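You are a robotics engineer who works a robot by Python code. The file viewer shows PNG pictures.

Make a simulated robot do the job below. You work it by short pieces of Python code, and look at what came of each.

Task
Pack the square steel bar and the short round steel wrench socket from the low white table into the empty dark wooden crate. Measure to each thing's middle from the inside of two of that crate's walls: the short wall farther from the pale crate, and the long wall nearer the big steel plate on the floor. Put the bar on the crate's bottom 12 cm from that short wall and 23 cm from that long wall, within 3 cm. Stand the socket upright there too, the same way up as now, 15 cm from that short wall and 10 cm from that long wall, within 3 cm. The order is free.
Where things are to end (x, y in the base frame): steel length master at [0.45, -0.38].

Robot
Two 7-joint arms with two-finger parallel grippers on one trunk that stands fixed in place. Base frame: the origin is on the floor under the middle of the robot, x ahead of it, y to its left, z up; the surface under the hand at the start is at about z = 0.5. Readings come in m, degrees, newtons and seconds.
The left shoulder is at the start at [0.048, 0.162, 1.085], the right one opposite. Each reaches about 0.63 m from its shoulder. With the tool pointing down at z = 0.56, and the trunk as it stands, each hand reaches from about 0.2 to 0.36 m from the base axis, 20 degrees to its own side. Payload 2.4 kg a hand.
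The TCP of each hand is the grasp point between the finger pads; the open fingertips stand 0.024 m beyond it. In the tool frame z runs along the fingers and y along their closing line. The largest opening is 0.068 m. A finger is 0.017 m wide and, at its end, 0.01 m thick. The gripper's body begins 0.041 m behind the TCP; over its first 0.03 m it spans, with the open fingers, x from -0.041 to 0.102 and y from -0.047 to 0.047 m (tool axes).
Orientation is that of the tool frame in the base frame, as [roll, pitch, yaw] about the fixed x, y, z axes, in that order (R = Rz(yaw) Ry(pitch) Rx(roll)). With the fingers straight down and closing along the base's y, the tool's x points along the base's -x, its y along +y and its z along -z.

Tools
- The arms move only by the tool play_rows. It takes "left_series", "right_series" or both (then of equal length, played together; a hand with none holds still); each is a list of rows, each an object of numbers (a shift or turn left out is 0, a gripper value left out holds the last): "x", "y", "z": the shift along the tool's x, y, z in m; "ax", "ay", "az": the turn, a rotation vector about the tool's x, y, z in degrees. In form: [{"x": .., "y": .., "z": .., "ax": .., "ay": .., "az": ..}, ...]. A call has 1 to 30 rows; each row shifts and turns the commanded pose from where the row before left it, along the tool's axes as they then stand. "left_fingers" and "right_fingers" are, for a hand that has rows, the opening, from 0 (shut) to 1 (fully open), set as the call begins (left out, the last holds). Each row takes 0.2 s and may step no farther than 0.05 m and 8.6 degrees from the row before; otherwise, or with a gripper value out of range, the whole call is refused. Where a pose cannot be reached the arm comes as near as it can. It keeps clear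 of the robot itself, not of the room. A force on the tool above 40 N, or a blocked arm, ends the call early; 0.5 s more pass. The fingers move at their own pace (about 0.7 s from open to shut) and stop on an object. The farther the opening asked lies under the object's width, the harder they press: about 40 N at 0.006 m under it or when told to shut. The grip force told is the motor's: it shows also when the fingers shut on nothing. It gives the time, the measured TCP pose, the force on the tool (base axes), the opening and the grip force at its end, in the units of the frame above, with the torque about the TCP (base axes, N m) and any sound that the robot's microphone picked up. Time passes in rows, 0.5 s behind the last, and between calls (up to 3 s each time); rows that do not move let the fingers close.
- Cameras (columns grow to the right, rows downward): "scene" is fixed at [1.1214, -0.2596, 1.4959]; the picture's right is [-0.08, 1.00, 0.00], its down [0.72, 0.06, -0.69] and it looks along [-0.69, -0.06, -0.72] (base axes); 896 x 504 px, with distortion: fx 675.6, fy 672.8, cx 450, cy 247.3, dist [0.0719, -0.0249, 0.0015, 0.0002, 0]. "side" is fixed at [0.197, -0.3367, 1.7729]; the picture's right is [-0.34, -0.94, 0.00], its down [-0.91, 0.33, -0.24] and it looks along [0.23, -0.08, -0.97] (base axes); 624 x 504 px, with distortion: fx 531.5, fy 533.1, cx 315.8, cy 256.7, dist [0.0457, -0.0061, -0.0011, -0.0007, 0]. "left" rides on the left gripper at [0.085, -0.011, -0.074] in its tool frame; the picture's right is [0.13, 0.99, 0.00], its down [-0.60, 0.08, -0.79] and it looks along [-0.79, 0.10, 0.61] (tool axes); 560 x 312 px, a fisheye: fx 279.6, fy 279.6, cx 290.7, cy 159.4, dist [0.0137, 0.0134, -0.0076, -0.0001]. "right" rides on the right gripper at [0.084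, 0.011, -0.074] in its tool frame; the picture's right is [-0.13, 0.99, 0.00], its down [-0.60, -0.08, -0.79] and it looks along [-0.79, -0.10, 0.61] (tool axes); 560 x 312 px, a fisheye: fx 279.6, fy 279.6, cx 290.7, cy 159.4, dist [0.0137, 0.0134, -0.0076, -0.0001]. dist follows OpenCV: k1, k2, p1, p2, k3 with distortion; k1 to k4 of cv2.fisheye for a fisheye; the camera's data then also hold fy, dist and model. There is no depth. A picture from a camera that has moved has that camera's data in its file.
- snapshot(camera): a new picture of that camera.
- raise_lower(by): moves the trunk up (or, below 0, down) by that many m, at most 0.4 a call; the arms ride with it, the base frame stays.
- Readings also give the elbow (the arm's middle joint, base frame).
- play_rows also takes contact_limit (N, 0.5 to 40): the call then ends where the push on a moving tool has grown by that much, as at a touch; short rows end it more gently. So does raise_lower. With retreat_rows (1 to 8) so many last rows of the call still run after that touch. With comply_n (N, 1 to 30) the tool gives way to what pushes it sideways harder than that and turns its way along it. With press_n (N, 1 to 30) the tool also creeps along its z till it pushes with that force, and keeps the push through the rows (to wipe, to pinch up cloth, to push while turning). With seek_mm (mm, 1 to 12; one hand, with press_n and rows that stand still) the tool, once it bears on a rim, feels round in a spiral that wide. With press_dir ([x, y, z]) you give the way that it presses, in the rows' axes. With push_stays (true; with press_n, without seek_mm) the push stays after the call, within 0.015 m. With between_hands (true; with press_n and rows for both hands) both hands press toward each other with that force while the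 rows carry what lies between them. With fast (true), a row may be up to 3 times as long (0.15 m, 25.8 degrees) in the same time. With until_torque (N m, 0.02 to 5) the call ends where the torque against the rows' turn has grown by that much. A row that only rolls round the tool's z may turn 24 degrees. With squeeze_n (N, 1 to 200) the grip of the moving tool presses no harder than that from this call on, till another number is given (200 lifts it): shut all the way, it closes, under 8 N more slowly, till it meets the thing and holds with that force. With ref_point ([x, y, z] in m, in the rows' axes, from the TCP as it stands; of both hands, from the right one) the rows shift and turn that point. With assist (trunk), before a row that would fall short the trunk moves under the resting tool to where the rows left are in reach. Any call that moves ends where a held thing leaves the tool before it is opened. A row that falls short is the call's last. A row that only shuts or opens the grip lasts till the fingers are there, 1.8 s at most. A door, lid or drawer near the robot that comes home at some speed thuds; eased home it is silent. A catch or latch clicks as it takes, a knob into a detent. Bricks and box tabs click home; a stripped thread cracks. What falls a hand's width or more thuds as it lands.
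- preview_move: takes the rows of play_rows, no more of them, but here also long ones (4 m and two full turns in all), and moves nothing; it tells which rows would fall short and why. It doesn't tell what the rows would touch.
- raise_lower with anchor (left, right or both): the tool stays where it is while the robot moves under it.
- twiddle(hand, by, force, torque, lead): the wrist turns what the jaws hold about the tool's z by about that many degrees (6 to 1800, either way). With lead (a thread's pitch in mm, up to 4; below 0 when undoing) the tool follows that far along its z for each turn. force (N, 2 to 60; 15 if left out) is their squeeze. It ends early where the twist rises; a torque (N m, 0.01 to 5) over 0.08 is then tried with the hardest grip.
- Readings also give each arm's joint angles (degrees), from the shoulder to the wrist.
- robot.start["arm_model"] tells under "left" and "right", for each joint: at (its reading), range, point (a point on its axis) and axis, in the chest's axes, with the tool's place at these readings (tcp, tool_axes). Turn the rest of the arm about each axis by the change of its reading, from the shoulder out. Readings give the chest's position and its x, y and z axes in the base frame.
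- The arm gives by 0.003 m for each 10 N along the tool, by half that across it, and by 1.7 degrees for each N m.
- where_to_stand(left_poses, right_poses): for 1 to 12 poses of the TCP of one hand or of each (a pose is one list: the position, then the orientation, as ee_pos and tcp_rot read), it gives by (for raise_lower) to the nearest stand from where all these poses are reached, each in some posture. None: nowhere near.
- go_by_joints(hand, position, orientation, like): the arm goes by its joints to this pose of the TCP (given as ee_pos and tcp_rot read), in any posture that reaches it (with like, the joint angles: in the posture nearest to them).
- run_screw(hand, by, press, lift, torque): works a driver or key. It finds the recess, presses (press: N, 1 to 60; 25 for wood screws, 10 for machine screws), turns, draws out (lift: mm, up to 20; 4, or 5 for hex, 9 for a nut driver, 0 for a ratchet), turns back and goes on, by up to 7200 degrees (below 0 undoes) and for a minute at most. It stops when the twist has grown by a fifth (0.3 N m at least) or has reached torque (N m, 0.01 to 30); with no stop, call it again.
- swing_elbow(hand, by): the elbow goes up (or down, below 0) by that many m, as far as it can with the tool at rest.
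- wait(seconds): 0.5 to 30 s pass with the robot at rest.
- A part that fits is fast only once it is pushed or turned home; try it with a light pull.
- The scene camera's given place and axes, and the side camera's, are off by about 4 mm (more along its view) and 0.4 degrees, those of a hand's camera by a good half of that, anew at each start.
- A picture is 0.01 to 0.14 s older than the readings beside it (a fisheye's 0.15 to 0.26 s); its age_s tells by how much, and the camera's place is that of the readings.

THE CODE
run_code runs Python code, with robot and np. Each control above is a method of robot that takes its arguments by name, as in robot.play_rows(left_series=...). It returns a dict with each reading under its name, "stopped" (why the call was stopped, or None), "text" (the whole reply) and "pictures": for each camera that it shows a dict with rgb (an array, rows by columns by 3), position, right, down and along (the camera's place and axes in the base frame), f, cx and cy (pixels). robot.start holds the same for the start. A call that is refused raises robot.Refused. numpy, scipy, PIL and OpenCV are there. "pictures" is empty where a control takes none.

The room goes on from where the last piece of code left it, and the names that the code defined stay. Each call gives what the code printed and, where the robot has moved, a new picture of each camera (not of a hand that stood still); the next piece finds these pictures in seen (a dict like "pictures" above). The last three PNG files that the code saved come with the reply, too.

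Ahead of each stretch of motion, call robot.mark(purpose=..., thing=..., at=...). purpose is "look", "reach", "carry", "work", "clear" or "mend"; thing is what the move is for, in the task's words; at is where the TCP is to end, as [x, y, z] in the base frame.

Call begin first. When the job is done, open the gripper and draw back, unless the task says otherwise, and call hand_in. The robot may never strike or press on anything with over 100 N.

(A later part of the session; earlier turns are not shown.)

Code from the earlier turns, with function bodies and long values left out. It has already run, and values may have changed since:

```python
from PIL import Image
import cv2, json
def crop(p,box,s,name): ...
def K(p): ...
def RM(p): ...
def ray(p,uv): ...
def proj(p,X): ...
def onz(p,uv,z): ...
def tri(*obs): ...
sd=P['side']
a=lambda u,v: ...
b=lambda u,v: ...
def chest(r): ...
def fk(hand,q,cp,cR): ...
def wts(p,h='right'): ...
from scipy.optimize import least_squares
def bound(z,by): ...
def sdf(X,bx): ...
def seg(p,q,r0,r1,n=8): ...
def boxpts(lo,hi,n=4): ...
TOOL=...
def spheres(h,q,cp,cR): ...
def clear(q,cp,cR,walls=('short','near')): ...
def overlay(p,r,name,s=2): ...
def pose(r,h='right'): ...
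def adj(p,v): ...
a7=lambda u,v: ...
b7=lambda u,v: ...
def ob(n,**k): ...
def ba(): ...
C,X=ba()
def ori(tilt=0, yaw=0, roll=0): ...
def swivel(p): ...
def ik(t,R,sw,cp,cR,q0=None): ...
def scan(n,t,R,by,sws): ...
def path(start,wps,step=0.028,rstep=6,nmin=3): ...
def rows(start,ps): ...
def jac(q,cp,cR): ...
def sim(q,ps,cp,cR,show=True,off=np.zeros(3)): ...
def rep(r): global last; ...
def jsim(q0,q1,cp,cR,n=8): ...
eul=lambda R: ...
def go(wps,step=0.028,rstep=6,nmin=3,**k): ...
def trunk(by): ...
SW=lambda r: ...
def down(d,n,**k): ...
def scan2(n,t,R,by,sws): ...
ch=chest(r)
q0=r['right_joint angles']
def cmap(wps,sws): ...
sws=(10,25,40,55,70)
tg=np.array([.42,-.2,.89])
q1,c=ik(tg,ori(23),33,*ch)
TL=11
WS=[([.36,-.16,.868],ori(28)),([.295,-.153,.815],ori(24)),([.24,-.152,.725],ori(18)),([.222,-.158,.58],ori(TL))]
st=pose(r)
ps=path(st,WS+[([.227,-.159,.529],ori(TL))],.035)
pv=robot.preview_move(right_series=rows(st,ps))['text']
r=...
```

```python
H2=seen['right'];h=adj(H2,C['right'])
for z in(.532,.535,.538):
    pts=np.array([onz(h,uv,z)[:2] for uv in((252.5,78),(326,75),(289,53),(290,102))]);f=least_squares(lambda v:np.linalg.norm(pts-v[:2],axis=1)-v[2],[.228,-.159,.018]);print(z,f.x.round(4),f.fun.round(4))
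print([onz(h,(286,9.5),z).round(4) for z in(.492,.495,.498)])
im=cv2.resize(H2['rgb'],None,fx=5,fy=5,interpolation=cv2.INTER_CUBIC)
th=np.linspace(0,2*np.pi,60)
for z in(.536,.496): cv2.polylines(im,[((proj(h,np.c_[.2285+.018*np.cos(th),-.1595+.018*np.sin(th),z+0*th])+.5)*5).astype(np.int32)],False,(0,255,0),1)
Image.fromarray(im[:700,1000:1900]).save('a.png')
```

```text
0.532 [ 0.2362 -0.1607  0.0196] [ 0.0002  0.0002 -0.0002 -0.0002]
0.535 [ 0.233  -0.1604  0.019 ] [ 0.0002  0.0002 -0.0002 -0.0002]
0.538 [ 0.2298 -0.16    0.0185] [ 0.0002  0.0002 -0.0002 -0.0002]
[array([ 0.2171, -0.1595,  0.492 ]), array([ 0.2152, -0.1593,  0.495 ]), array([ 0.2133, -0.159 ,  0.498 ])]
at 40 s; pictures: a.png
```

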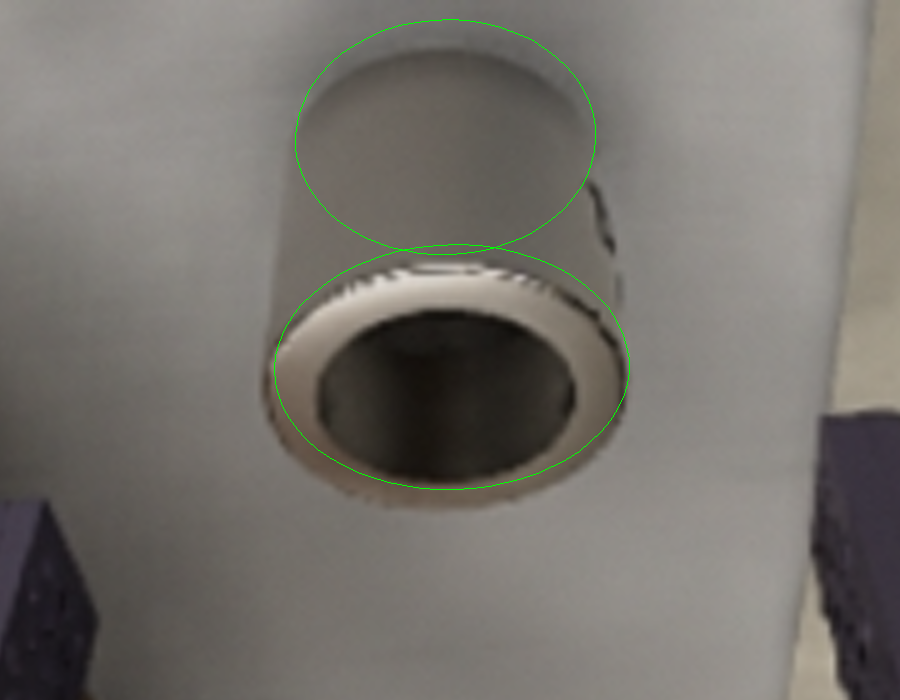

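```python
r=go([([.228,-.16,.531],ori(TL))],step=.02)
if r['stopped'] is None and abs(r['right_force'][2])<4:
    r=robot.play_rows(right_series=[{}],right_fingers=0.0);rep(r)
rs=r
WC=[([.228,-.158,.60],ori(TL)),([.235,-.152,.72],ori(TL+3)),([.275,-.153,.82],ori(TL+3)),([.305,-.185,.885],ori(TL,-6)),([.315,-.25,.90],ori(TL,-22)),([.32,-.35,.893],ori(TL,-50)),([.321,-.41,.85],ori(TL,-62))]
st=pose(r);ps=path(st,WC,.033);qe=sim(r['right_joint angles'],ps,*chest(r));print(robot.preview_move(right_series=rows(st,ps))['text'])
for yaw in(-55,-62,-70): scan2(f'place {yaw}',[.321,-.41,.663],ori(TL,yaw),-.009,(90,105,113))
```

```text
{'stopped': None, 't': 41.6, 'right_ee_pos': [0.2278, -0.1591, 0.5307], 'right_tcp_rot': [179.6, 10.8, 180.0], 'right_force': [-0.2, 0.4, -0.1], 'right_wrist_torque': [-0.02, 0.01, -0.03], 'right_finger_gap': 0.068, 'right_finger_force': 0.1, 'right_joint angles': [5.0, 24.8, -45.6, 69.6, 11.0, -43.0, 42.1], 'right_elbow': [0.0611, -0.2474, 0.8509], "right joints allow a turn about the tool's z of": [140.0, -300.0], 'trunk travel left (down, up)': [-0.291, 0.559], 'chest position': [0.0356, -0.0008, 1.0781], 'chest axes': [[0.9923, 0.0001, -0.1236], [0.0, 1.0, 0.001], [0.1236, -0.001, 0.9923]], 'stops so far': 1} [0.2776, -0.0215, 0.8938]
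swivel 51 {'upper': 0.093, 'fore': 0.028, 'wrist': 0.043, 'fing': 0.032, 'body': 0.029, 'cam': 0.082}
{'stopped': None, 't': 42.3, 'right_ee_pos': [0.2281, -0.1589, 0.5309], 'right_tcp_rot': [179.8, 10.7, -179.9], 'right_force': [-0.8, -1.0, -0.1], 'right_mean force': [0.0, 0.07, 0.36], 'right_wrist_torque': [0.01, 0.0, 0.02], 'right_finger_gap': 0.0372, 'right_finger_force': 40.1, 'right_joint angles': [5.1, 24.7, -45.6, 69.6, 10.8, -43.4, 42.2], 'right_elbow': [0.0628, -0.2459, 0.8494], "right joints allow a turn about the tool's z of": [140.0, -300.0], 'trunk travel left (down, up)': [-0.291, 0.559], 'chest position': [0.0356, -0.0008, 1.0781], 'chest axes': [[0.9923, 0.0001, -0.1236], [0.0, 1.0, 0.001], [0.1236, -0.001, 0.9923]], 'stops so far': 1} [0.2776, -0.0216, 0.8937]
swivel 51 {'upper': 0.092, 'fore': 0.029, 'wrist': 0.044, 'fing': 0.032, 'body': 0.03, 'cam': 0.082}
[ 0.228 -0.159  0.541] [  4.  26. -45.  74.  11. -46.  42.] sw 51 [ 0.06  -0.251  0.853] fore 0.027 arm 0.027
[ 0.228 -0.159  0.563] [  2.  30. -44.  83.  12. -51.  44.] sw 52 [ 0.053 -0.264  0.859] fore 0.026 arm 0.026
[ 0.228 -0.158  0.594] [  0.  34. -43.  95.  12. -59.  46.] sw 53 [ 0.046 -0.28   0.867] fore 0.024 arm 0.024
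[ 0.228 -0.157  0.626] [ -1.  37. -42. 105.  13. -65.  47.] sw 54 [ 0.042 -0.293  0.875] fore 0.023 arm 0.023
[ 0.23  -0.155  0.658] [ -2.  40. -40. 114.  13. -71.  49.] sw 54 [ 0.04  -0.303  0.882] fore 0.023 arm 0.023
[ 0.232 -0.153  0.689] [ -3.  43. -39. 123.  14. -78.  50.] sw 55 [ 0.041 -0.311  0.888] fore 0.027 arm 0.027
[ 0.235 -0.152  0.721] [ -1.  44. -37. 130.  17. -84.  51.] sw 55 [ 0.046 -0.317  0.893] body 0.036 arm 0.037
[ 0.243 -0.152  0.751] [  2.  45. -34. 136.  22. -91.  52.] sw 54 [ 0.058 -0.32   0.895] body 0.036 arm 0.046
[ 0.256 -0.152  0.78 ] [  7.  44. -32. 139.  27. -99.  52.] sw 53 [ 0.075 -0.319  0.896] body 0.036 arm 0.052
[ 0.27  -0.153  0.809] [  14.   43.  -29.  140.   33. -106.   51.] sw 50 [ 0.096 -0.315  0.896] fing 0.037 arm 0.051
[ 0.283 -0.156  0.837] [  20.   41.  -26.  140.   40. -113.   52.] sw 48 [ 0.118 -0.31   0.9  ] fing 0.034 arm 0.053
[ 0.295 -0.167  0.864] [  27.   40.  -22.  138.   47. -119.   53.] sw 45 [ 0.138 -0.309  0.907] fing 0.024 arm 0.053
[ 0.306 -0.187  0.886] [  31.   41.  -17.  135.   53. -123.   53.] sw 44 [ 0.15  -0.313  0.917] fing 0.03 arm 0.055
[ 0.311 -0.212  0.895] [  30.   44.  -12.  133.   54. -124.   54.] sw 44 [ 0.146 -0.322  0.924] fing 0.038 arm 0.063
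[ 0.314 -0.234  0.899] [  29.   46.   -8.  131.   55. -124.   55.] sw 44 [ 0.139 -0.33   0.93 ] fing 0.043 arm 0.071
[ 0.315 -0.256  0.9  ] [  27.   48.   -4.  128.   55. -123.   56.] sw 45 [ 0.132 -0.337  0.933] fing 0.045 arm 0.078
[ 0.317 -0.277  0.9  ] [  25.   49.   -0.  125.   54. -122.   57.] sw 45 [ 0.125 -0.342  0.936] fing 0.043 arm 0.084
[ 0.318 -0.296  0.899] [  23.   50.    3.  123.   53. -121.   58.] sw 45 [ 0.12  -0.346  0.939] fing 0.042 arm 0.089
[ 0.319 -0.316  0.897] [  22.   51.    5.  119.   52. -120.   59.] sw 45 [ 0.115 -0.35   0.941] fing 0.043 arm 0.092
[ 0.32  -0.337  0.895] [  21.   52.    8.  116.   50. -119.   59.] sw 45 [ 0.111 -0.353  0.943] fing 0.055 arm 0.096
[ 0.32  -0.361  0.89 ] [  19.   53.   10.  111.   49. -117.   59.] sw 44 [ 0.107 -0.356  0.946] fing 0.066 arm 0.099
[ 0.321 -0.387  0.871] [  17.   53.   12.  104.   46. -112.   58.] sw 42 [ 0.101 -0.356  0.944] fing 0.058 arm 0.096
[ 0.321 -0.402  0.857] [  15.   53.   12.  100.   44. -109.   58.] sw 41 [ 0.098 -0.356  0.942] fing 0.055 arm 0.091
[ 0.321 -0.41   0.85 ] [  15.   53.   13.   98.   43. -107.   57.] sw 40 [ 0.097 -0.355  0.942] fing 0.055 arm 0.088
every row is in reach
place -55 -0.009 90 [ 52.  62. -90.  63.  75. -40.  67.] ok {'upper': 0.116, 'fore': 0.017, 'wrist': 0.046, 'body': 0.034, 'cam': 0.019}
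place -55 -0.009 105 [  68.   61. -116.   63.   85.  -32.   70.] ok {'upper': 0.128, 'fore': 0.026, 'wrist': 0.046, 'body': 0.034, 'cam': 0.019}
place -55 -0.009 113 [  74.   58. -129.   63.   92.  -28.   70.] ok {'upper': 0.134, 'fore': 0.03, 'wrist': 0.046, 'body': 0.034, 'cam': 0.019}
place -62 -0.009 90 [ 52.  62. -90.  63.  74. -42.  75.] ok {'upper': 0.115, 'fore': 0.019, 'wrist': 0.049, 'body': 0.035, 'cam': 0.024}
place -62 -0.009 105 [  67.   60. -116.   63.   85.  -34.   77.] ok {'upper': 0.126, 'fore': 0.028, 'wrist': 0.049, 'body': 0.035, 'cam': 0.024}
place -62 -0.009 113 [  74.   58. -129.   63.   91.  -29.   77.] ok {'upper': 0.132, 'fore': 0.032, 'wrist': 0.049, 'body': 0.035, 'cam': 0.024}
place -70 -0.009 90 [ 53.  61. -90.  62.  74. -44.  82.] ok {'upper': 0.113, 'fore': 0.021, 'wrist': 0.053, 'body': 0.038, 'cam': 0.021}
place -70 -0.009 105 [  67.   59. -115.   62.   85.  -36.   85.] ok {'upper': 0.125, 'fore': 0.03, 'wrist': 0.053, 'body': 0.038, 'cam': 0.021}
place -70 -0.009 113 [  74.   57. -128.   62.   91.  -31.   85.] ok {'upper': 0.131, 'fore': 0.035, 'wrist': 0.053, 'body': 0.038, 'cam': 0.021}
at 42 s; pictures: scene, right, side
```

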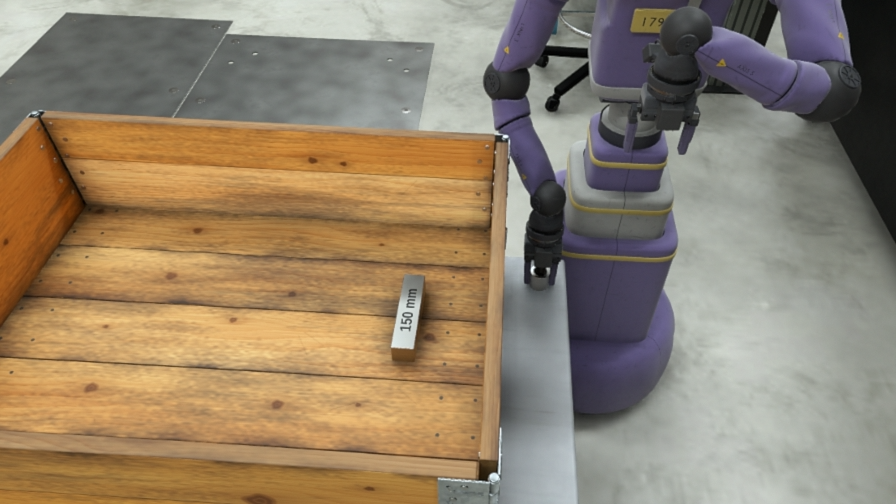

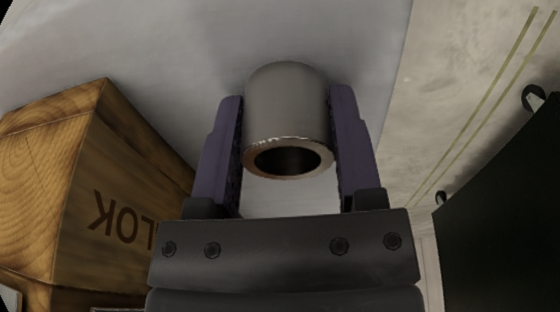

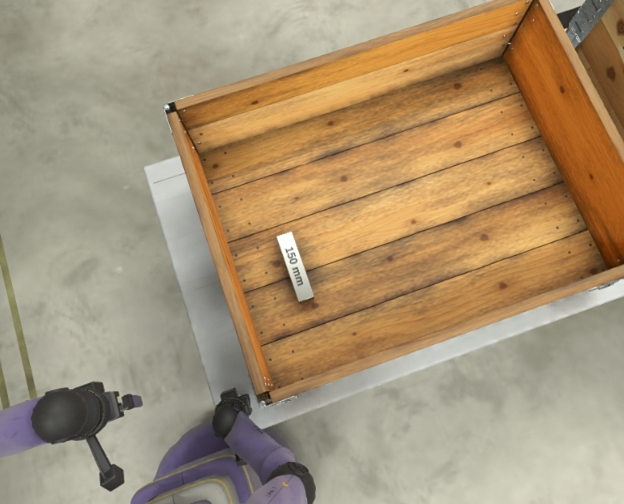

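```python
HS=seen['right'];YW=-65
WC[-1]=([.321,-.409,.84],ori(TL,YW))
robot.mark(purpose='carry',thing='steel wrench socket',at=[.321,-.409,.663])
r=go(WC,.033)
RP=ori(10.8,YW)
st=pose(r);ps=path(st,[([.321,-.409,.663],RP)],.035)
for sw in(100,110):
    q,c=ik(*st,sw,*chest(r),q0=np.array([100,70,-110,100,100,-60,70.]));print(sw,q.round(),c,fk('right',q,*chest(r))[2][3][2]-r['right_elbow'][2]);sim(q,ps,*chest(r))
```

```text
{'stopped': None, 't': 48.1, 'right_ee_pos': [0.3193, -0.4084, 0.8411], 'right_tcp_rot': [179.8, 11.0, 114.9], 'right_force': [0.4, -0.4, -1.9], 'right_wrist_torque': [0.0, 0.0, 0.01], 'right_finger_gap': 0.0372, 'right_finger_force': 40.7, 'right_joint angles': [26.4, 84.1, -30.5, 99.2, 71.5, -77.6, 79.6], 'right_elbow': [0.0821, -0.3998, 1.0458], "right joints allow a turn about the tool's z of": [90.0, -250.0], 'trunk travel left (down, up)': [-0.291, 0.559], 'chest position': [0.0349, -0.0025, 1.0774], 'chest axes': [[0.9923, 0.0003, -0.1241], [0.0, 1.0, 0.0026], [0.1241, -0.0026, 0.9923]], 'stops so far': 1} [0.2777, -0.0217, 0.8938]
swivel 83 {'upper': 0.2, 'fore': 0.151, 'wrist': 0.097, 'fing': 0.05, 'body': 0.059, 'cam': 0.054}
100 [ 133.   83. -147.   98.   80.  -67.   82.] 0.00853285206470153 0.03717546354091983
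[ 0.319 -0.408  0.831] [ 131.   82. -148.   97.   80.  -64.   83.] sw 99 [ 0.103 -0.398  1.084] cam 0.045 arm 0.149
[ 0.32  -0.408  0.811] [ 127.   79. -149.   95.   81.  -58.   84.] sw 102 [ 0.113 -0.395  1.085] cam 0.033 arm 0.133
[ 0.32  -0.409  0.782] [ 118.   74. -150.   91.   82.  -49.   86.] sw 107 [ 0.132 -0.389  1.082] cam 0.026 arm 0.108
[ 0.32  -0.409  0.752] [ 110.   69. -150.   86.   85.  -41.   87.] sw 112 [ 0.151 -0.381  1.074] cam 0.022 arm 0.086
[ 0.32  -0.409  0.722] [ 100.   64. -149.   80.   88.  -34.   87.] sw 117 [ 0.169 -0.372  1.06 ] cam 0.022 arm 0.067
[ 0.321 -0.409  0.693] [  91.   59. -146.   73.   93.  -29.   85.] sw 121 [ 0.183 -0.361  1.039] cam 0.022 arm 0.051
[ 0.321 -0.409  0.673] [  84.   56. -144.   67.   97.  -26.   82.] sw 122 [ 0.189 -0.352  1.022] cam 0.022 arm 0.042
[ 0.321 -0.409  0.663] [  81.   54. -142.   63.  100.  -25.   80.] sw 123 [ 0.192 -0.348  1.013] cam 0.022 arm 0.037
110 [ 133.   82. -147.   97.   80.  -67.   82.] 0.1890393679552379 0.038284735734019915
[ 0.319 -0.408  0.831] [ 131.   82. -148.   97.   80.  -64.   83.] sw 99 [ 0.103 -0.398  1.083] cam 0.045 arm 0.149
[ 0.32  -0.408  0.811] [ 127.   79. -149.   95.   81.  -58.   84.] sw 102 [ 0.113 -0.395  1.084] cam 0.033 arm 0.133
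[ 0.32  -0.409  0.782] [ 118.   74. -150.   91.   82.  -49.   86.] sw 107 [ 0.132 -0.389  1.082] cam 0.026 arm 0.108
[ 0.32  -0.409  0.752] [ 110.   69. -150.   86.   85.  -41.   87.] sw 112 [ 0.151 -0.382  1.074] cam 0.022 arm 0.086
[ 0.32  -0.409  0.722] [ 100.   64. -149.   80.   88.  -34.   87.] sw 117 [ 0.169 -0.372  1.06 ] cam 0.022 arm 0.067
[ 0.321 -0.409  0.693] [  91.   59. -146.   73.   93.  -29.   85.] sw 121 [ 0.183 -0.361  1.039] cam 0.022 arm 0.051
[ 0.321 -0.409  0.673] [  84.   56. -144.   67.   97.  -26.   82.] sw 122 [ 0.189 -0.352  1.022] cam 0.022 arm 0.042
[ 0.321 -0.409  0.663] [  81.   54. -142.   63.  100.  -25.   80.] sw 123 [ 0.192 -0.348  1.013] cam 0.022 arm 0.037
at 48 s; pictures: scene, right, side
```

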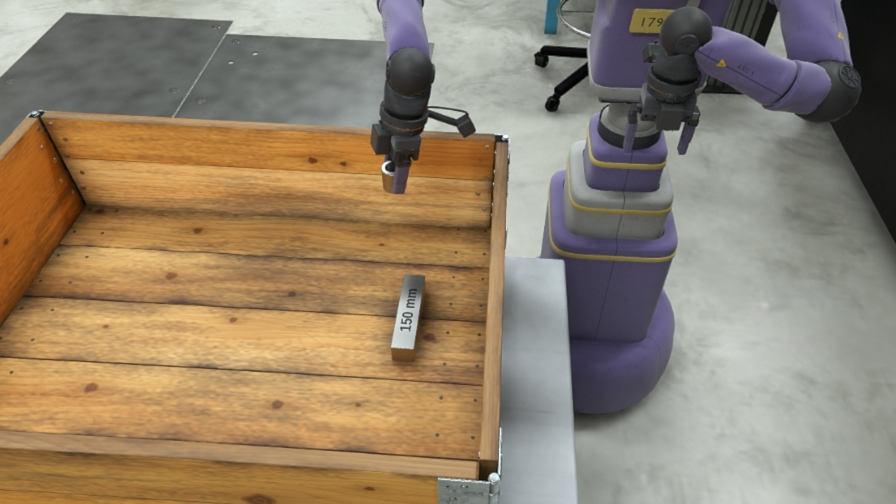

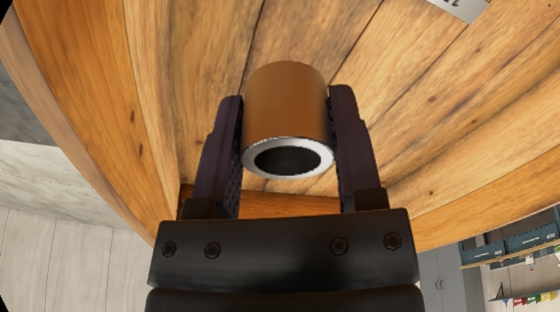

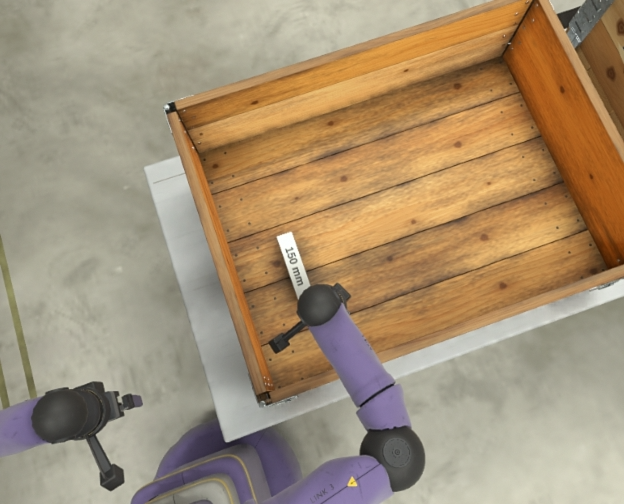

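```python
sim(r['right_joint angles'],ps,*chest(r))
q=np.array(r['right_joint angles'])
for sw in(86,88,90,92,94):
    q,c=ik(*st,sw,*chest(r),q0=q);qe=sim(q,ps,*chest(r),show=False)
    print(sw,q.round(),round(c,4),round(fk('right',q,*chest(r))[2][3][2]-r['right_elbow'][2],4),qe.round(),round(swivel(fk('right',qe,*chest(r))[2])),clear(qe,*chest(r)))
ss=adj(seen['side'],C['side']);overlay(ss,r,'a.png',3);Image.open('a.png').crop((650,650,1400,1450)).save('a.png')
# gripper against the bar at the place
BAR=(np.array([.375,-.398,.63]),np.array([.525,-.362,.667]))
print({k:round(float(sdf(np.array([.321,-.409,.663])+v@RP.T,BAR).min()),3) for k,v in TOOL.items()})
```

```text
[ 0.319 -0.408  0.831] [ 26.  82. -31.  97.  70. -77.  79.] sw 81 [ 0.088 -0.398  1.038] cam 0.045 arm 0.14
[ 0.32  -0.408  0.811] [ 25.  79. -32.  95.  68. -75.  79.] sw 78 [ 0.09  -0.395  1.027] cam 0.033 arm 0.123
[ 0.32  -0.409  0.782] [ 24.  75. -34.  91.  64. -72.  78.] sw 75 [ 0.094 -0.39   1.01 ] cam 0.026 arm 0.097
[ 0.32  -0.409  0.752] [ 24.  71. -36.  86.  61. -69.  77.] sw 71 [ 0.098 -0.384  0.992] cam 0.022 arm 0.071
[ 0.32  -0.409  0.722] [ 24.  66. -37.  80.  58. -65.  75.] sw 67 [ 0.103 -0.375  0.974] cam 0.022 arm 0.046
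[ 0.321 -0.409  0.693] [ 24.  61. -39.  73.  56. -62.  72.] sw 63 [ 0.11  -0.364  0.957] fore 0.022 arm 0.022
[ 0.321 -0.409  0.673] [ 25.  57. -40.  67.  54. -59.  70.] sw 61 [ 0.116 -0.354  0.945] fore 0.008 arm 0.008
[ 0.321 -0.409  0.663] [ 26.  55. -40.  63.  54. -58.  68.] sw 59 [ 0.119 -0.349  0.939] fore -0.0 arm -0.0
86 [ 46.  85. -52.  98.  73. -75.  80.] 0.0 0.0075 [ 36.  60. -61.  63.  63. -51.  73.] 73 {'upper': 0.101, 'fore': 0.01, 'wrist': 0.051, 'fing': 0.048, 'body': 0.036, 'cam': 0.022}
88 [ 62.  86. -69.  98.  74. -74.  80.] 0.0 0.0127 [ 46.  61. -79.  63.  69. -46.  76.] 84 {'upper': 0.109, 'fore': 0.016, 'wrist': 0.051, 'fing': 0.048, 'body': 0.036, 'cam': 0.022}
90 [ 82.  86. -91.  98.  75. -72.  81.] 0.0 0.018 [  59.   61. -101.   63.   78.  -39.   79.] 96 {'upper': 0.119, 'fore': 0.024, 'wrist': 0.051, 'fing': 0.048, 'body': 0.036, 'cam': 0.022}
92 [ 102.   86. -112.   98.   77.  -71.   81.] 0.0 0.0232 [  71.   59. -121.   63.   86.  -33.   81.] 108 {'upper': 0.128, 'fore': 0.031, 'wrist': 0.051, 'fing': 0.048, 'body': 0.036, 'cam': 0.022}
94 [ 118.   85. -129.   98.   78.  -69.   81.] 0.0 0.0284 [  77.   57. -134.   63.   93.  -29.   81.] 116 {'upper': 0.134, 'fore': 0.035, 'wrist': 0.051, 'fing': 0.048, 'body': 0.036, 'cam': 0.022}
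{'fing': 0.007, 'body': 0.038, 'cam': 0.077}
at 48 s; pictures: a.png
```

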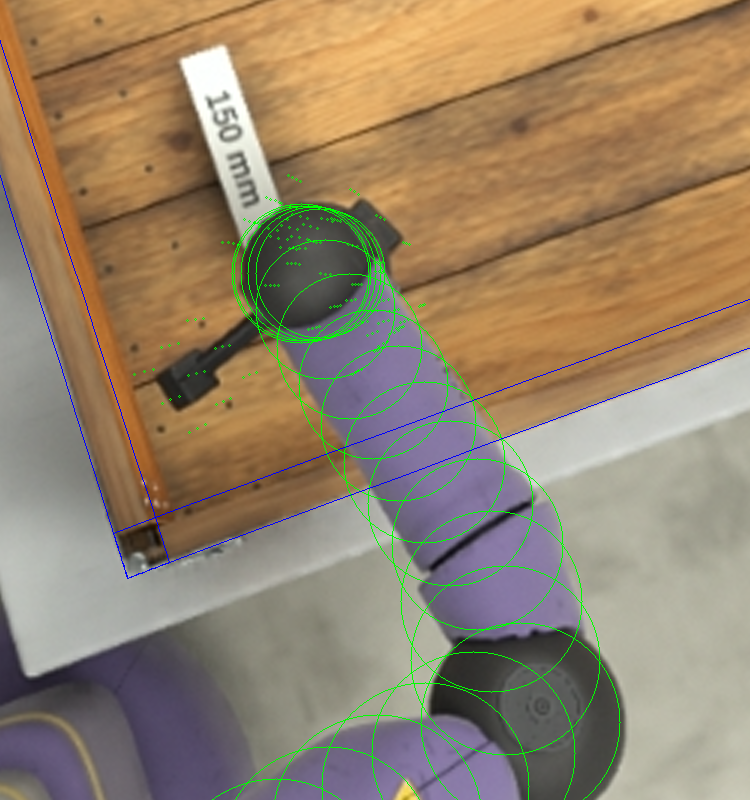

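```python
r=go([([.321,-.409,.73],RP)],.035)
if r['stopped'] is None:
    q,c=ik(*pose(r),103,*chest(r),q0=np.array([80,70,-115,80,80,-45,85.]));dz=fk('right',q,*chest(r))[2][3][2]-fk('right',r['right_joint angles'],*chest(r))[2][3][2];print(q.round(),c,dz)
    r=robot.swing_elbow(hand='right',by=float(dz));rep(r)
    sim(r['right_joint angles'],path(pose(r),[([.321,-.409,.66],RP)],.03),*chest(r))
```

```text
{'stopped': None, 't': 49.7, 'right_ee_pos': [0.3204, -0.4103, 0.7293], 'right_tcp_rot': [179.8, 10.9, 114.9], 'right_force': [-0.1, 0.1, -1.8], 'right_wrist_torque': [-0.01, -0.02, 0.0], 'right_finger_gap': 0.0372, 'right_finger_force': 39.6, 'right_joint angles': [22.6, 67.7, -36.3, 82.8, 58.3, -66.0, 76.1], 'right_elbow': [0.0958, -0.3759, 0.9811], "right joints allow a turn about the tool's z of": [190.0, -250.0], 'trunk travel left (down, up)': [-0.291, 0.559], 'chest position': [0.035, -0.0025, 1.0773], 'chest axes': [[0.9923, 0.0003, -0.1242], [0.0, 1.0, 0.0026], [0.1242, -0.0025, 0.9923]], 'stops so far': 1} [0.2777, -0.0216, 0.8938]
swivel 68 {'upper': 0.134, 'fore': 0.052, 'wrist': 0.052, 'fing': 0.046, 'body': 0.033, 'cam': 0.021}
[  88.   71. -125.   81.   79.  -44.   85.] 1.8001180265507538e-27 0.06492296813213183
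{'stopped': None, 't': 51.3, 'right_ee_pos': [0.3215, -0.4102, 0.7294], 'right_tcp_rot': [179.9, 10.9, 114.9], 'right_force': [0.3, -0.9, -1.2], 'right_wrist_torque': [0.02, -0.02, -0.01], 'right_finger_gap': 0.0372, 'right_finger_force': 39.7, 'right_joint angles': [78.7, 73.5, -112.3, 82.8, 74.8, -47.8, 85.4], 'right_elbow': [0.1346, -0.3864, 1.0356], 'trunk travel left (down, up)': [-0.291, 0.559], 'chest position': [0.0343, -0.0028, 1.0776], 'chest axes': [[0.9922, 0.0003, -0.125], [0.0, 1.0, 0.0025], [0.125, -0.0025, 0.9922]], 'stops so far': 1} [0.2778, -0.0216, 0.8937]
swivel 97 {'upper': 0.173, 'fore': 0.067, 'wrist': 0.052, 'fing': 0.045, 'body': 0.033, 'cam': 0.022}
[ 0.321 -0.41   0.722] [  77.   71. -113.   79.   77.  -46.   84.] sw 99 [ 0.141 -0.382  1.032] cam 0.023 arm 0.063
[ 0.321 -0.41   0.706] [  74.   69. -113.   76.   78.  -43.   84.] sw 100 [ 0.148 -0.377  1.024] cam 0.023 arm 0.053
[ 0.321 -0.409  0.683] [  70.   64. -114.   70.   80.  -39.   83.] sw 102 [ 0.158 -0.368  1.01 ] cam 0.022 arm 0.039
[ 0.321 -0.409  0.668] [  67.   61. -113.   65.   82.  -36.   81.] sw 103 [ 0.164 -0.361  0.999] cam 0.022 arm 0.031
[ 0.321 -0.409  0.66 ] [  66.   60. -113.   62.   84.  -35.   80.] sw 103 [ 0.166 -0.357  0.993] cam 0.022 arm 0.026
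at 51 s; pictures: scene, right, side
```

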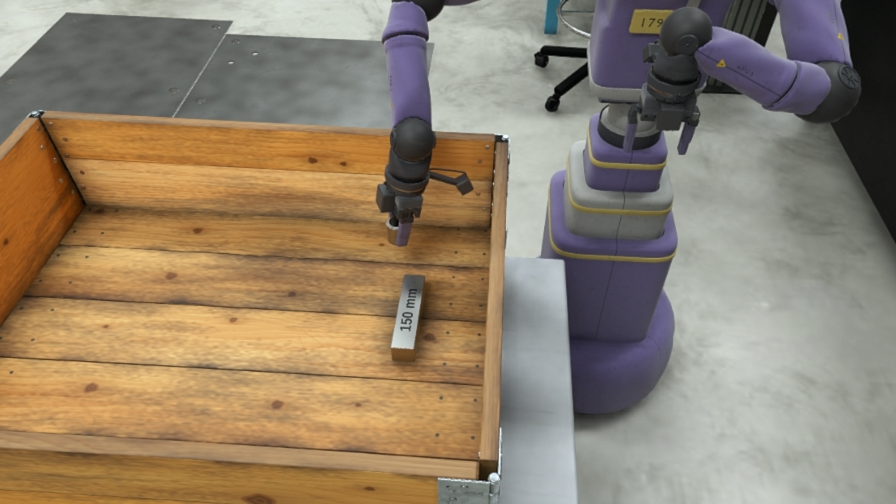

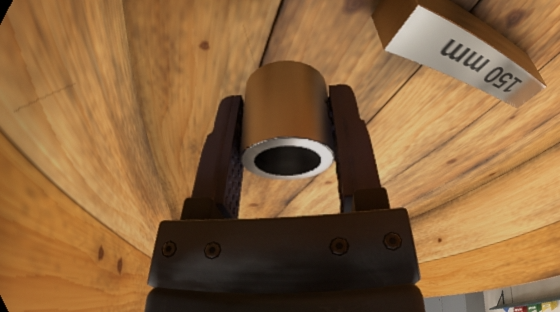

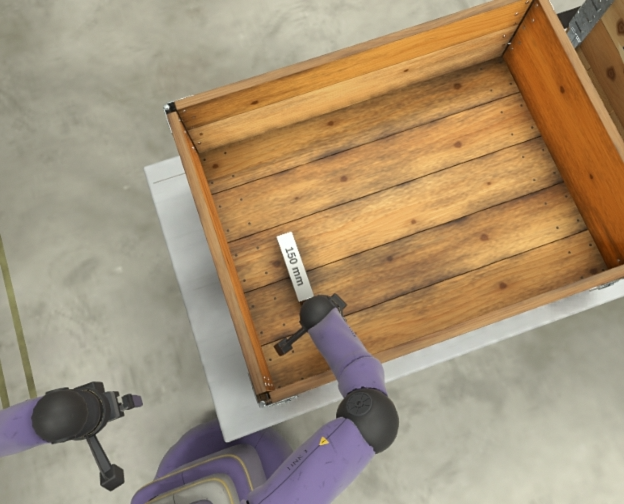

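```python
r=go([([.321,-.409,.672],RP)],.03)
if r['stopped'] is None and SW(r)>88:
    r=down(.018,9,contact_limit=5)
```

```text
{'stopped': None, 't': 52.5, 'right_ee_pos': [0.3205, -0.4093, 0.6721], 'right_tcp_rot': [179.9, 10.9, 115.0], 'right_force': [-0.1, -0.3, -1.6], 'right_wrist_torque': [0.0, 0.0, -0.01], 'right_finger_gap': 0.0372, 'right_finger_force': 39.5, 'right_joint angles': [70.2, 63.0, -116.3, 68.4, 80.2, -36.2, 83.8], 'right_elbow': [0.1587, -0.3674, 1.0078], "right joints allow a turn about the tool's z of": [90.0, -250.0], 'trunk travel left (down, up)': [-0.291, 0.559], 'chest position': [0.0342, -0.0028, 1.0781], 'chest axes': [[0.9922, 0.0003, -0.1246], [0.0, 1.0, 0.0025], [0.1246, -0.0025, 0.9922]], 'stops so far': 1} [0.2776, -0.0217, 0.8938]
swivel 104 {'upper': 0.137, 'fore': 0.033, 'wrist': 0.047, 'fing': 0.045, 'body': 0.033, 'cam': 0.022}
{'stopped': "stopped in row 7 (right hand): the force on the tool changed by as much as was asked; the commanded pose now lies on the row's line, as far along as the tool got", 't': 54.3, 'right_ee_pos': [0.3212, -0.4091, 0.6636], 'right_tcp_rot': [179.9, 10.9, 115.0], 'right_force': [0.5, -0.7, -1.7], 'right_wrist_torque': [0.03, 0.0, 0.02], 'right_finger_gap': 0.0372, 'right_finger_force': 39.7, 'right_joint angles': [68.2, 61.3, -115.7, 65.7, 81.5, -35.0, 82.7], 'right_elbow': [0.1637, -0.3612, 1.0035], "right joints allow a turn about the tool's z of": [90.0, -250.0], 'trunk travel left (down, up)': [-0.291, 0.559], 'chest position': [0.0342, -0.0027, 1.0781], 'chest axes': [[0.9922, 0.0003, -0.1246], [0.0, 1.0, 0.0024], [0.1246, -0.0024, 0.9922]], 'stops so far': 1, 'stopped in row 7 (right hand)': "the force on the tool changed by as much as was asked; the commanded pose now lies on the row's line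, as far along as the tool got"} [0.2777, -0.0217, 0.8938]
swivel 104 {'upper': 0.13, 'fore': 0.029, 'wrist': 0.047, 'fing': 0.045, 'body': 0.033, 'cam': 0.021}
at 54 s; pictures: scene, right, side
```

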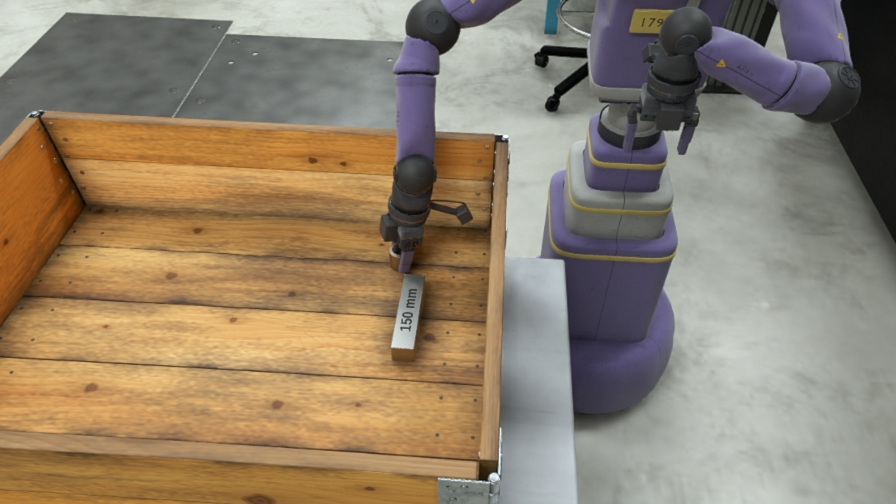

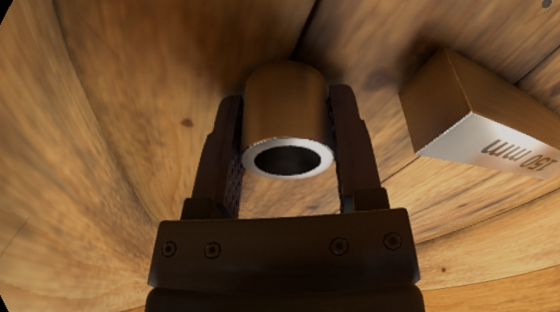

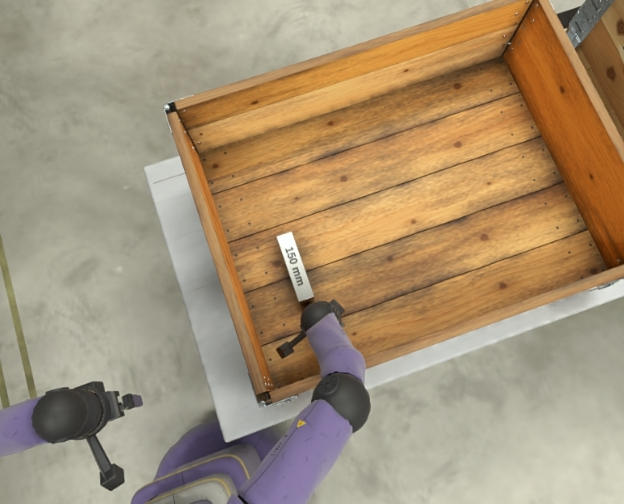

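```python
WE=[([.321,-.409,.72],RP),([.321,-.43,.82],RP),([.305,-.515,.91],RP)]
st=pose(r);ps=path(st,WE,.035);sim(r['right_joint angles'],ps,*chest(r));pv=robot.preview_move(right_series=rows(st,ps))['text'];print(pv)
robot.mark(purpose='clear',thing='steel wrench socket',at=[.305,-.515,.91])
r=robot.play_rows(right_series=[{}],right_fingers=0.82);rep(r)
if pv.startswith('every') and r['stopped'] is None and r['right_finger_gap']>.05:
    r=go(WE,.035,right_fingers=1.0)
    crop(seen['scene'],(340,190,520,380),6,'a.png');crop(seen['side'],(210,220,390,410),6,'b.png')
```

```text
[ 0.321 -0.409  0.674] [  70.   62. -115.   67.   82.  -37.   82.] sw 104 [ 0.163 -0.364  1.005] cam 0.022 arm 0.035
[ 0.321 -0.409  0.695] [  74.   66. -115.   73.   79.  -40.   84.] sw 102 [ 0.154 -0.372  1.019] cam 0.022 arm 0.047
[ 0.321 -0.409  0.727] [  80.   72. -115.   81.   77.  -46.   84.] sw 99 [ 0.14  -0.383  1.036] cam 0.022 arm 0.067
[ 0.321 -0.413  0.759] [  85.   77. -113.   86.   76.  -53.   83.] sw 96 [ 0.125 -0.39   1.049] cam 0.027 arm 0.089
[ 0.321 -0.42   0.79 ] [  89.   81. -111.   89.   77.  -59.   80.] sw 94 [ 0.112 -0.395  1.058] body 0.04 arm 0.114
[ 0.321 -0.43   0.82 ] [  93.   84. -108.   90.   78.  -65.   76.] sw 93 [ 0.101 -0.398  1.065] body 0.047 arm 0.139
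[ 0.319 -0.445  0.848] [  97.   86. -105.   89.   80.  -71.   71.] sw 91 [ 0.092 -0.4    1.069] fing 0.052 arm 0.161
[ 0.316 -0.465  0.872] [ 100.   88. -103.   85.   81.  -75.   64.] sw 91 [ 0.086 -0.401  1.072] fing 0.051 arm 0.18
[ 0.311 -0.489  0.892] [ 103.   88. -101.   79.   82.  -79.   57.] sw 90 [ 0.084 -0.401  1.074] fing 0.056 arm 0.195
[ 0.307 -0.506  0.904] [104.  88. -99.  74.  82. -81.  52.] sw 90 [ 0.085 -0.401  1.076] fing 0.062 arm 0.203
[ 0.305 -0.515  0.91 ] [105.  88. -99.  72.  82. -82.  50.] sw 91 [ 0.087 -0.401  1.077] fing 0.066 arm 0.207
every row is in reach
{'stopped': None, 't': 55.1, 'right_ee_pos': [0.3198, -0.4091, 0.6644], 'right_tcp_rot': [179.9, 10.8, 115.0], 'right_force': [0.7, -0.1, -0.8], 'right_mean force': [0.12, -0.03, -0.03], 'right_wrist_torque': [-0.01, 0.03, 0.0], 'right_finger_gap': 0.056, 'right_finger_force': 0.0, 'right_joint angles': [68.1, 61.3, -115.7, 65.6, 81.8, -34.9, 82.5], 'right_elbow': [0.1637, -0.3612, 1.0035], "right joints allow a turn about the tool's z of": [90.0, -250.0], 'trunk travel left (down, up)': [-0.291, 0.559], 'chest position': [0.0341, -0.0025, 1.0781], 'chest axes': [[0.9922, 0.0003, -0.1245], [0.0, 1.0, 0.0023], [0.1245, -0.0022, 0.9922]], 'stops so far': 1} [0.2777, -0.0217, 0.8938]
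swivel 104 {'upper': 0.13, 'fore': 0.028, 'wrist': 0.047, 'fing': 0.045, 'body': 0.032, 'cam': 0.021}
{'stopped': None, 't': 57.7, 'right_ee_pos': [0.3068, -0.5143, 0.911], 'right_tcp_rot': [-179.7, 10.6, 115.1], 'right_force': [0.2, 0.4, 0.1], 'right_wrist_torque': [-0.01, 0.0, 0.02], 'right_finger_gap': 0.068, 'right_finger_force': 0.2, 'right_joint angles': [99.5, 88.0, -92.7, 72.8, 81.7, -83.2, 50.2], 'right_elbow': [0.0844, -0.4001, 1.0747], "right joints allow a turn about the tool's z of": [120.0, -220.0], 'trunk travel left (down, up)': [-0.291, 0.559], 'chest position': [0.0345, -0.0028, 1.0776], 'chest axes': [[0.9923, 0.0003, -0.1241], [0.0, 1.0, 0.0028], [0.1241, -0.0028, 0.9923]], 'stops so far': 1} [0.2777, -0.0216, 0.8938]
swivel 90 {'upper': 0.226, 'fore': 0.207, 'wrist': 0.15, 'fing': 0.067, 'body': 0.119, 'cam': 0.119}
at 58 s; pictures: scene, right, side, a.png, b.png
```

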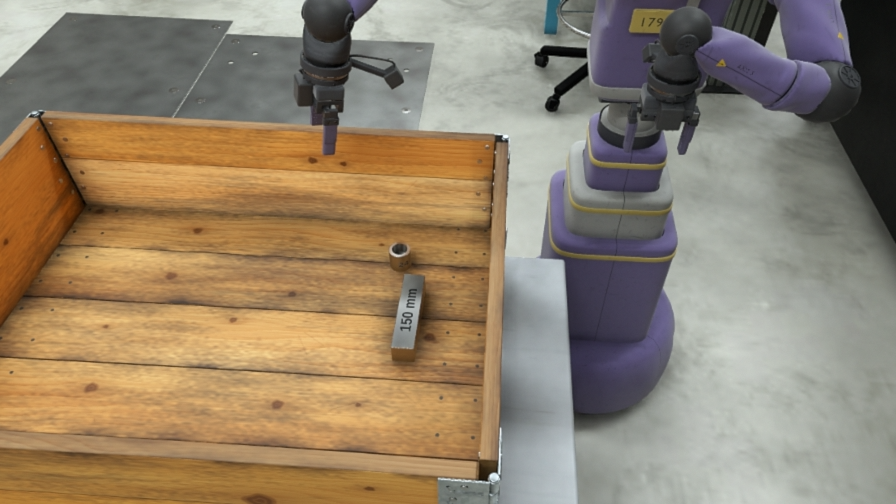

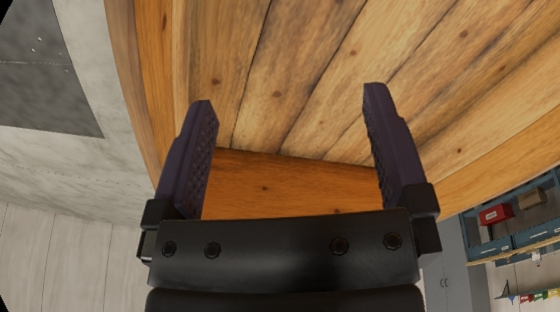

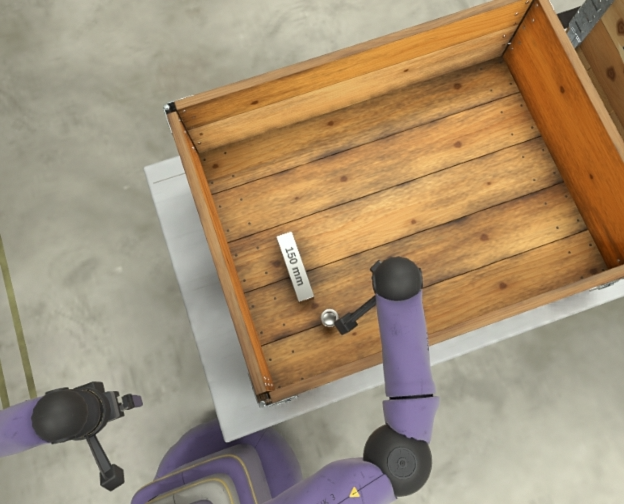

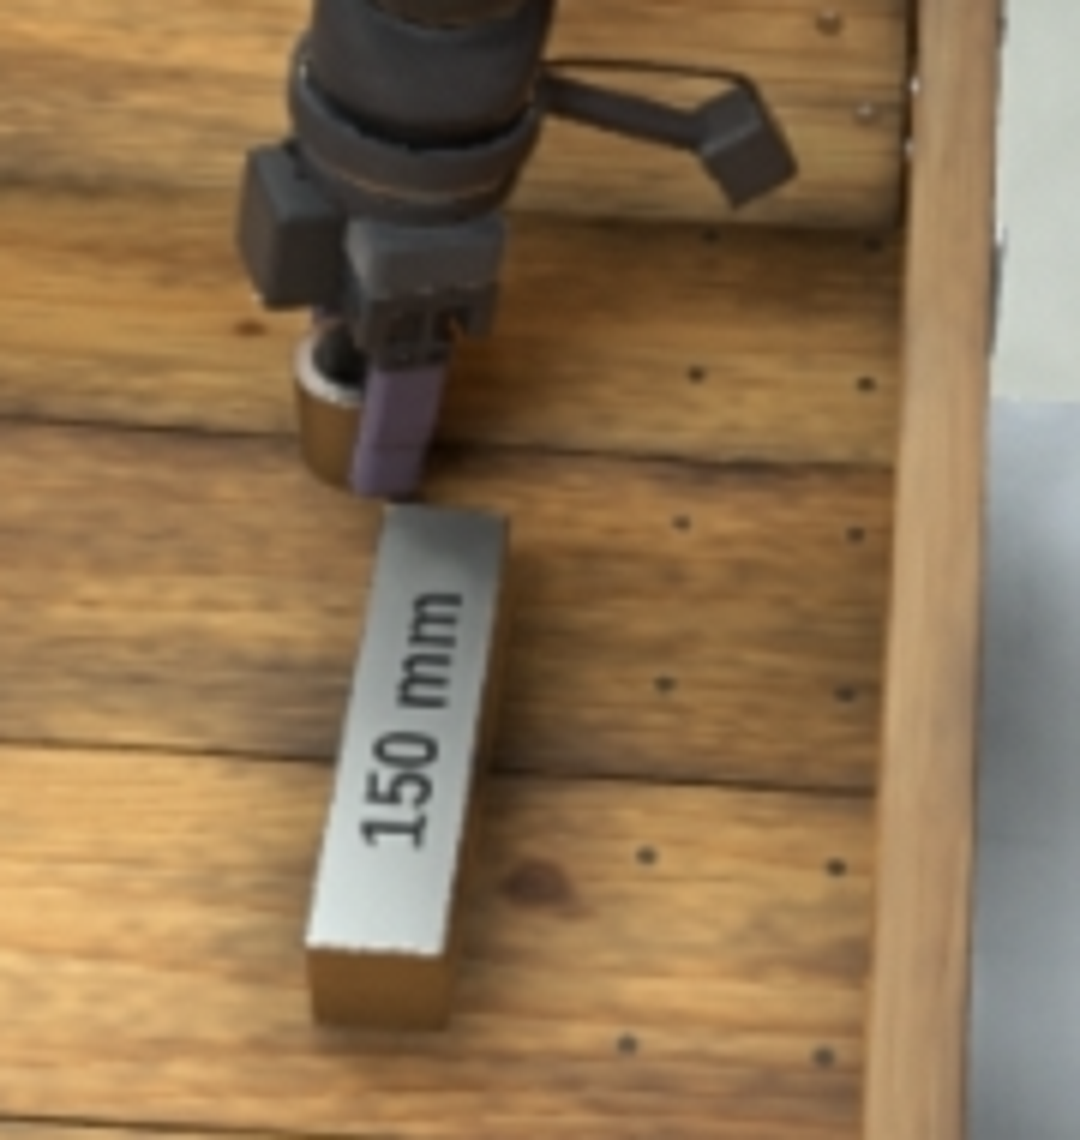

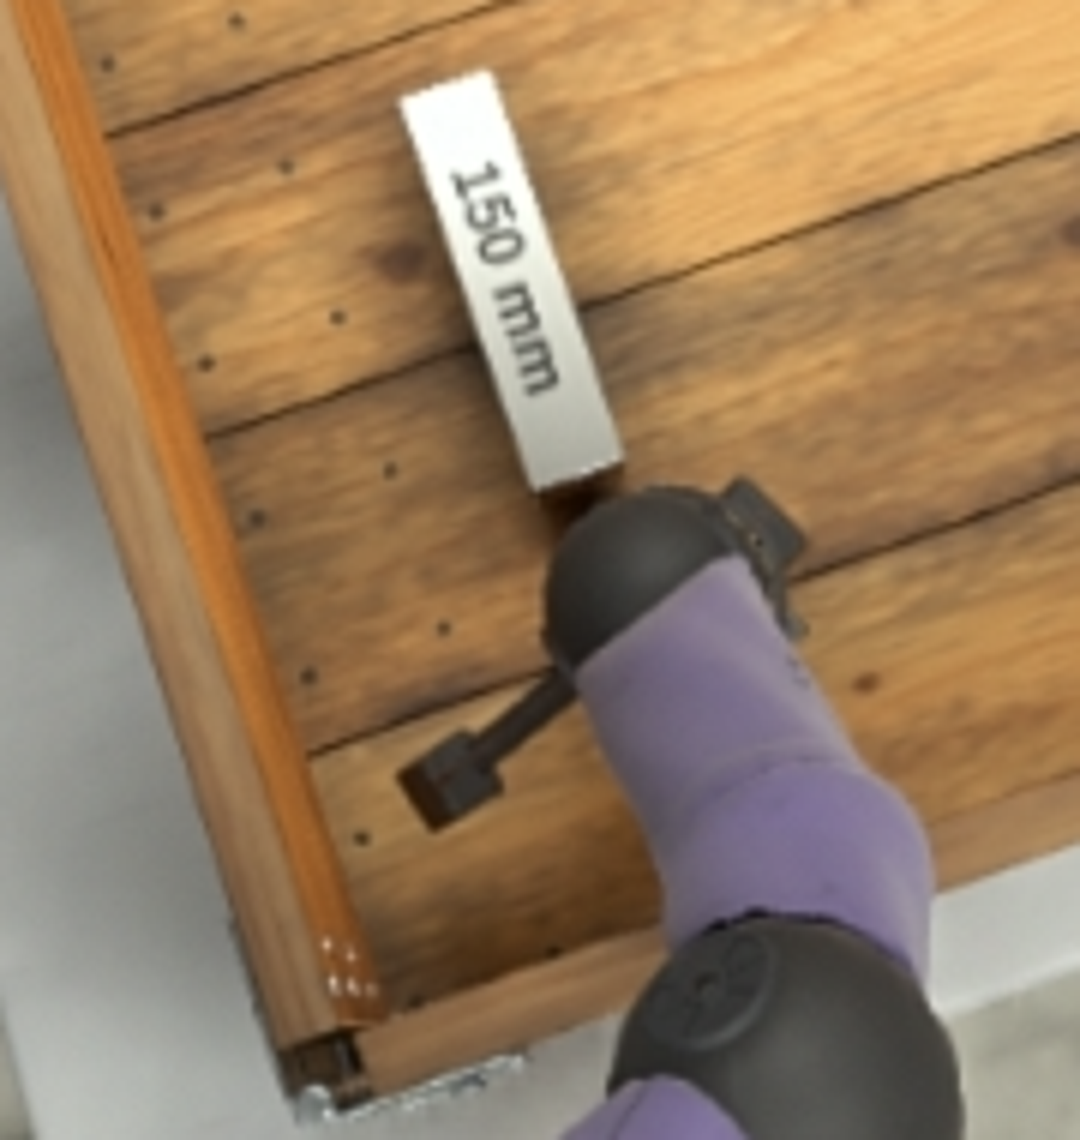

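```python
s2=adj(seen['scene'],C['scene']);ss=adj(seen['side'],C['side'])
a6=lambda u,v:(340+(u+.5)/6-.5,190+(v+.5)/6-.5);b6=lambda u,v:(210+(u+.5)/6-.5,220+(v+.5)/6-.5)
bar=np.mean([tri((s2,a6(*p)),(ss,b6(*q)))[0] for p,q in(((444,953),(400,100)),((306,945),(488,69)),((507,515),(535,491)),((387,505),(623,459)))],0)
sock=tri((s2,(399.5,249.5)),(ss,(329.5,317.5)))[0]
corner=onz(ss,b6(350,1026),.829)
print('corner',corner.round(3))
for n,p in(('bar',bar),('socket',sock)):print(n,p.round(3),'from short',round(corner[1]-p[1],3),'from long',round(p[0]-corner[0],3))
g=lambda p:cv2.cvtColor(p['rgb'],cv2.COLOR_RGB2GRAY)[40:220,250:560].astype(np.float32)
print('crate shift px',cv2.phaseCorrelate(g(sd),g(ss)))
crop(seen['scene'],(340,190,520,380),5,'a.png')
```

```text
corner [ 0.22  -0.261  0.829]
bar [ 0.449 -0.383  0.666] from short 0.122 from long 0.229
socket [ 0.32  -0.414  0.668] from short 0.154 from long 0.1
crate shift px ((0.015270815904159463, -0.0021882666842714116), 0.9872100018461545)
at 58 s; pictures: a.png
```

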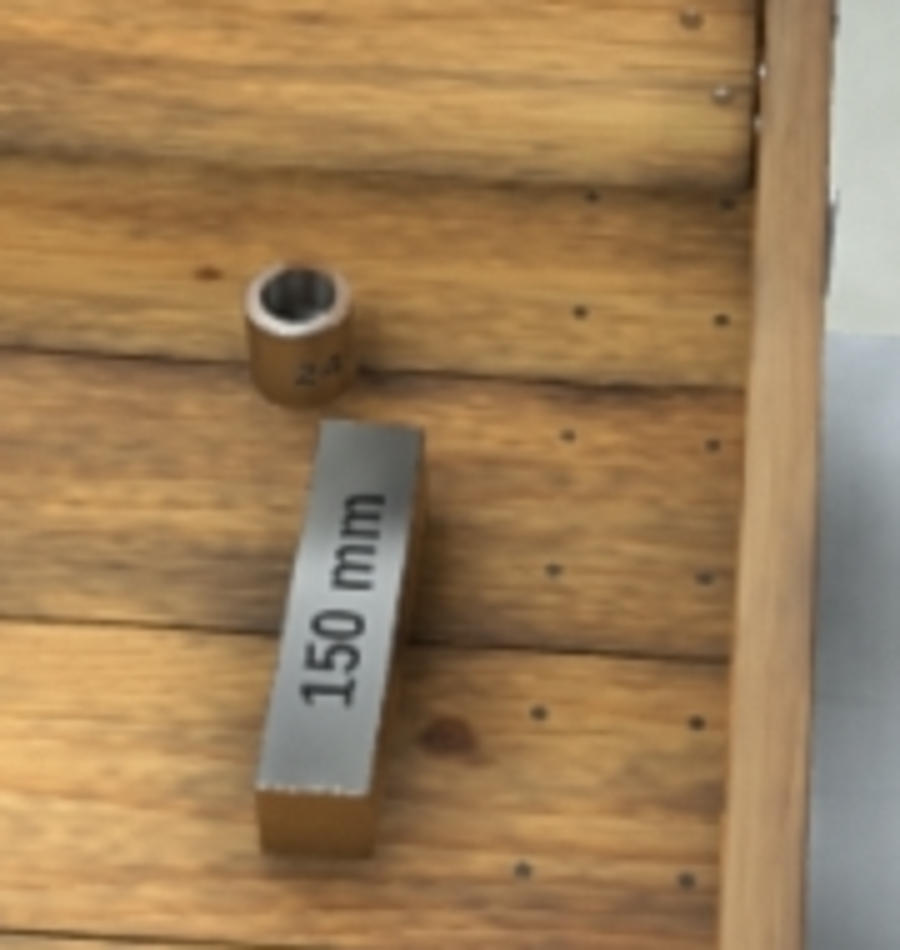

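Request:
hand_in()

```text
Handed in.
```

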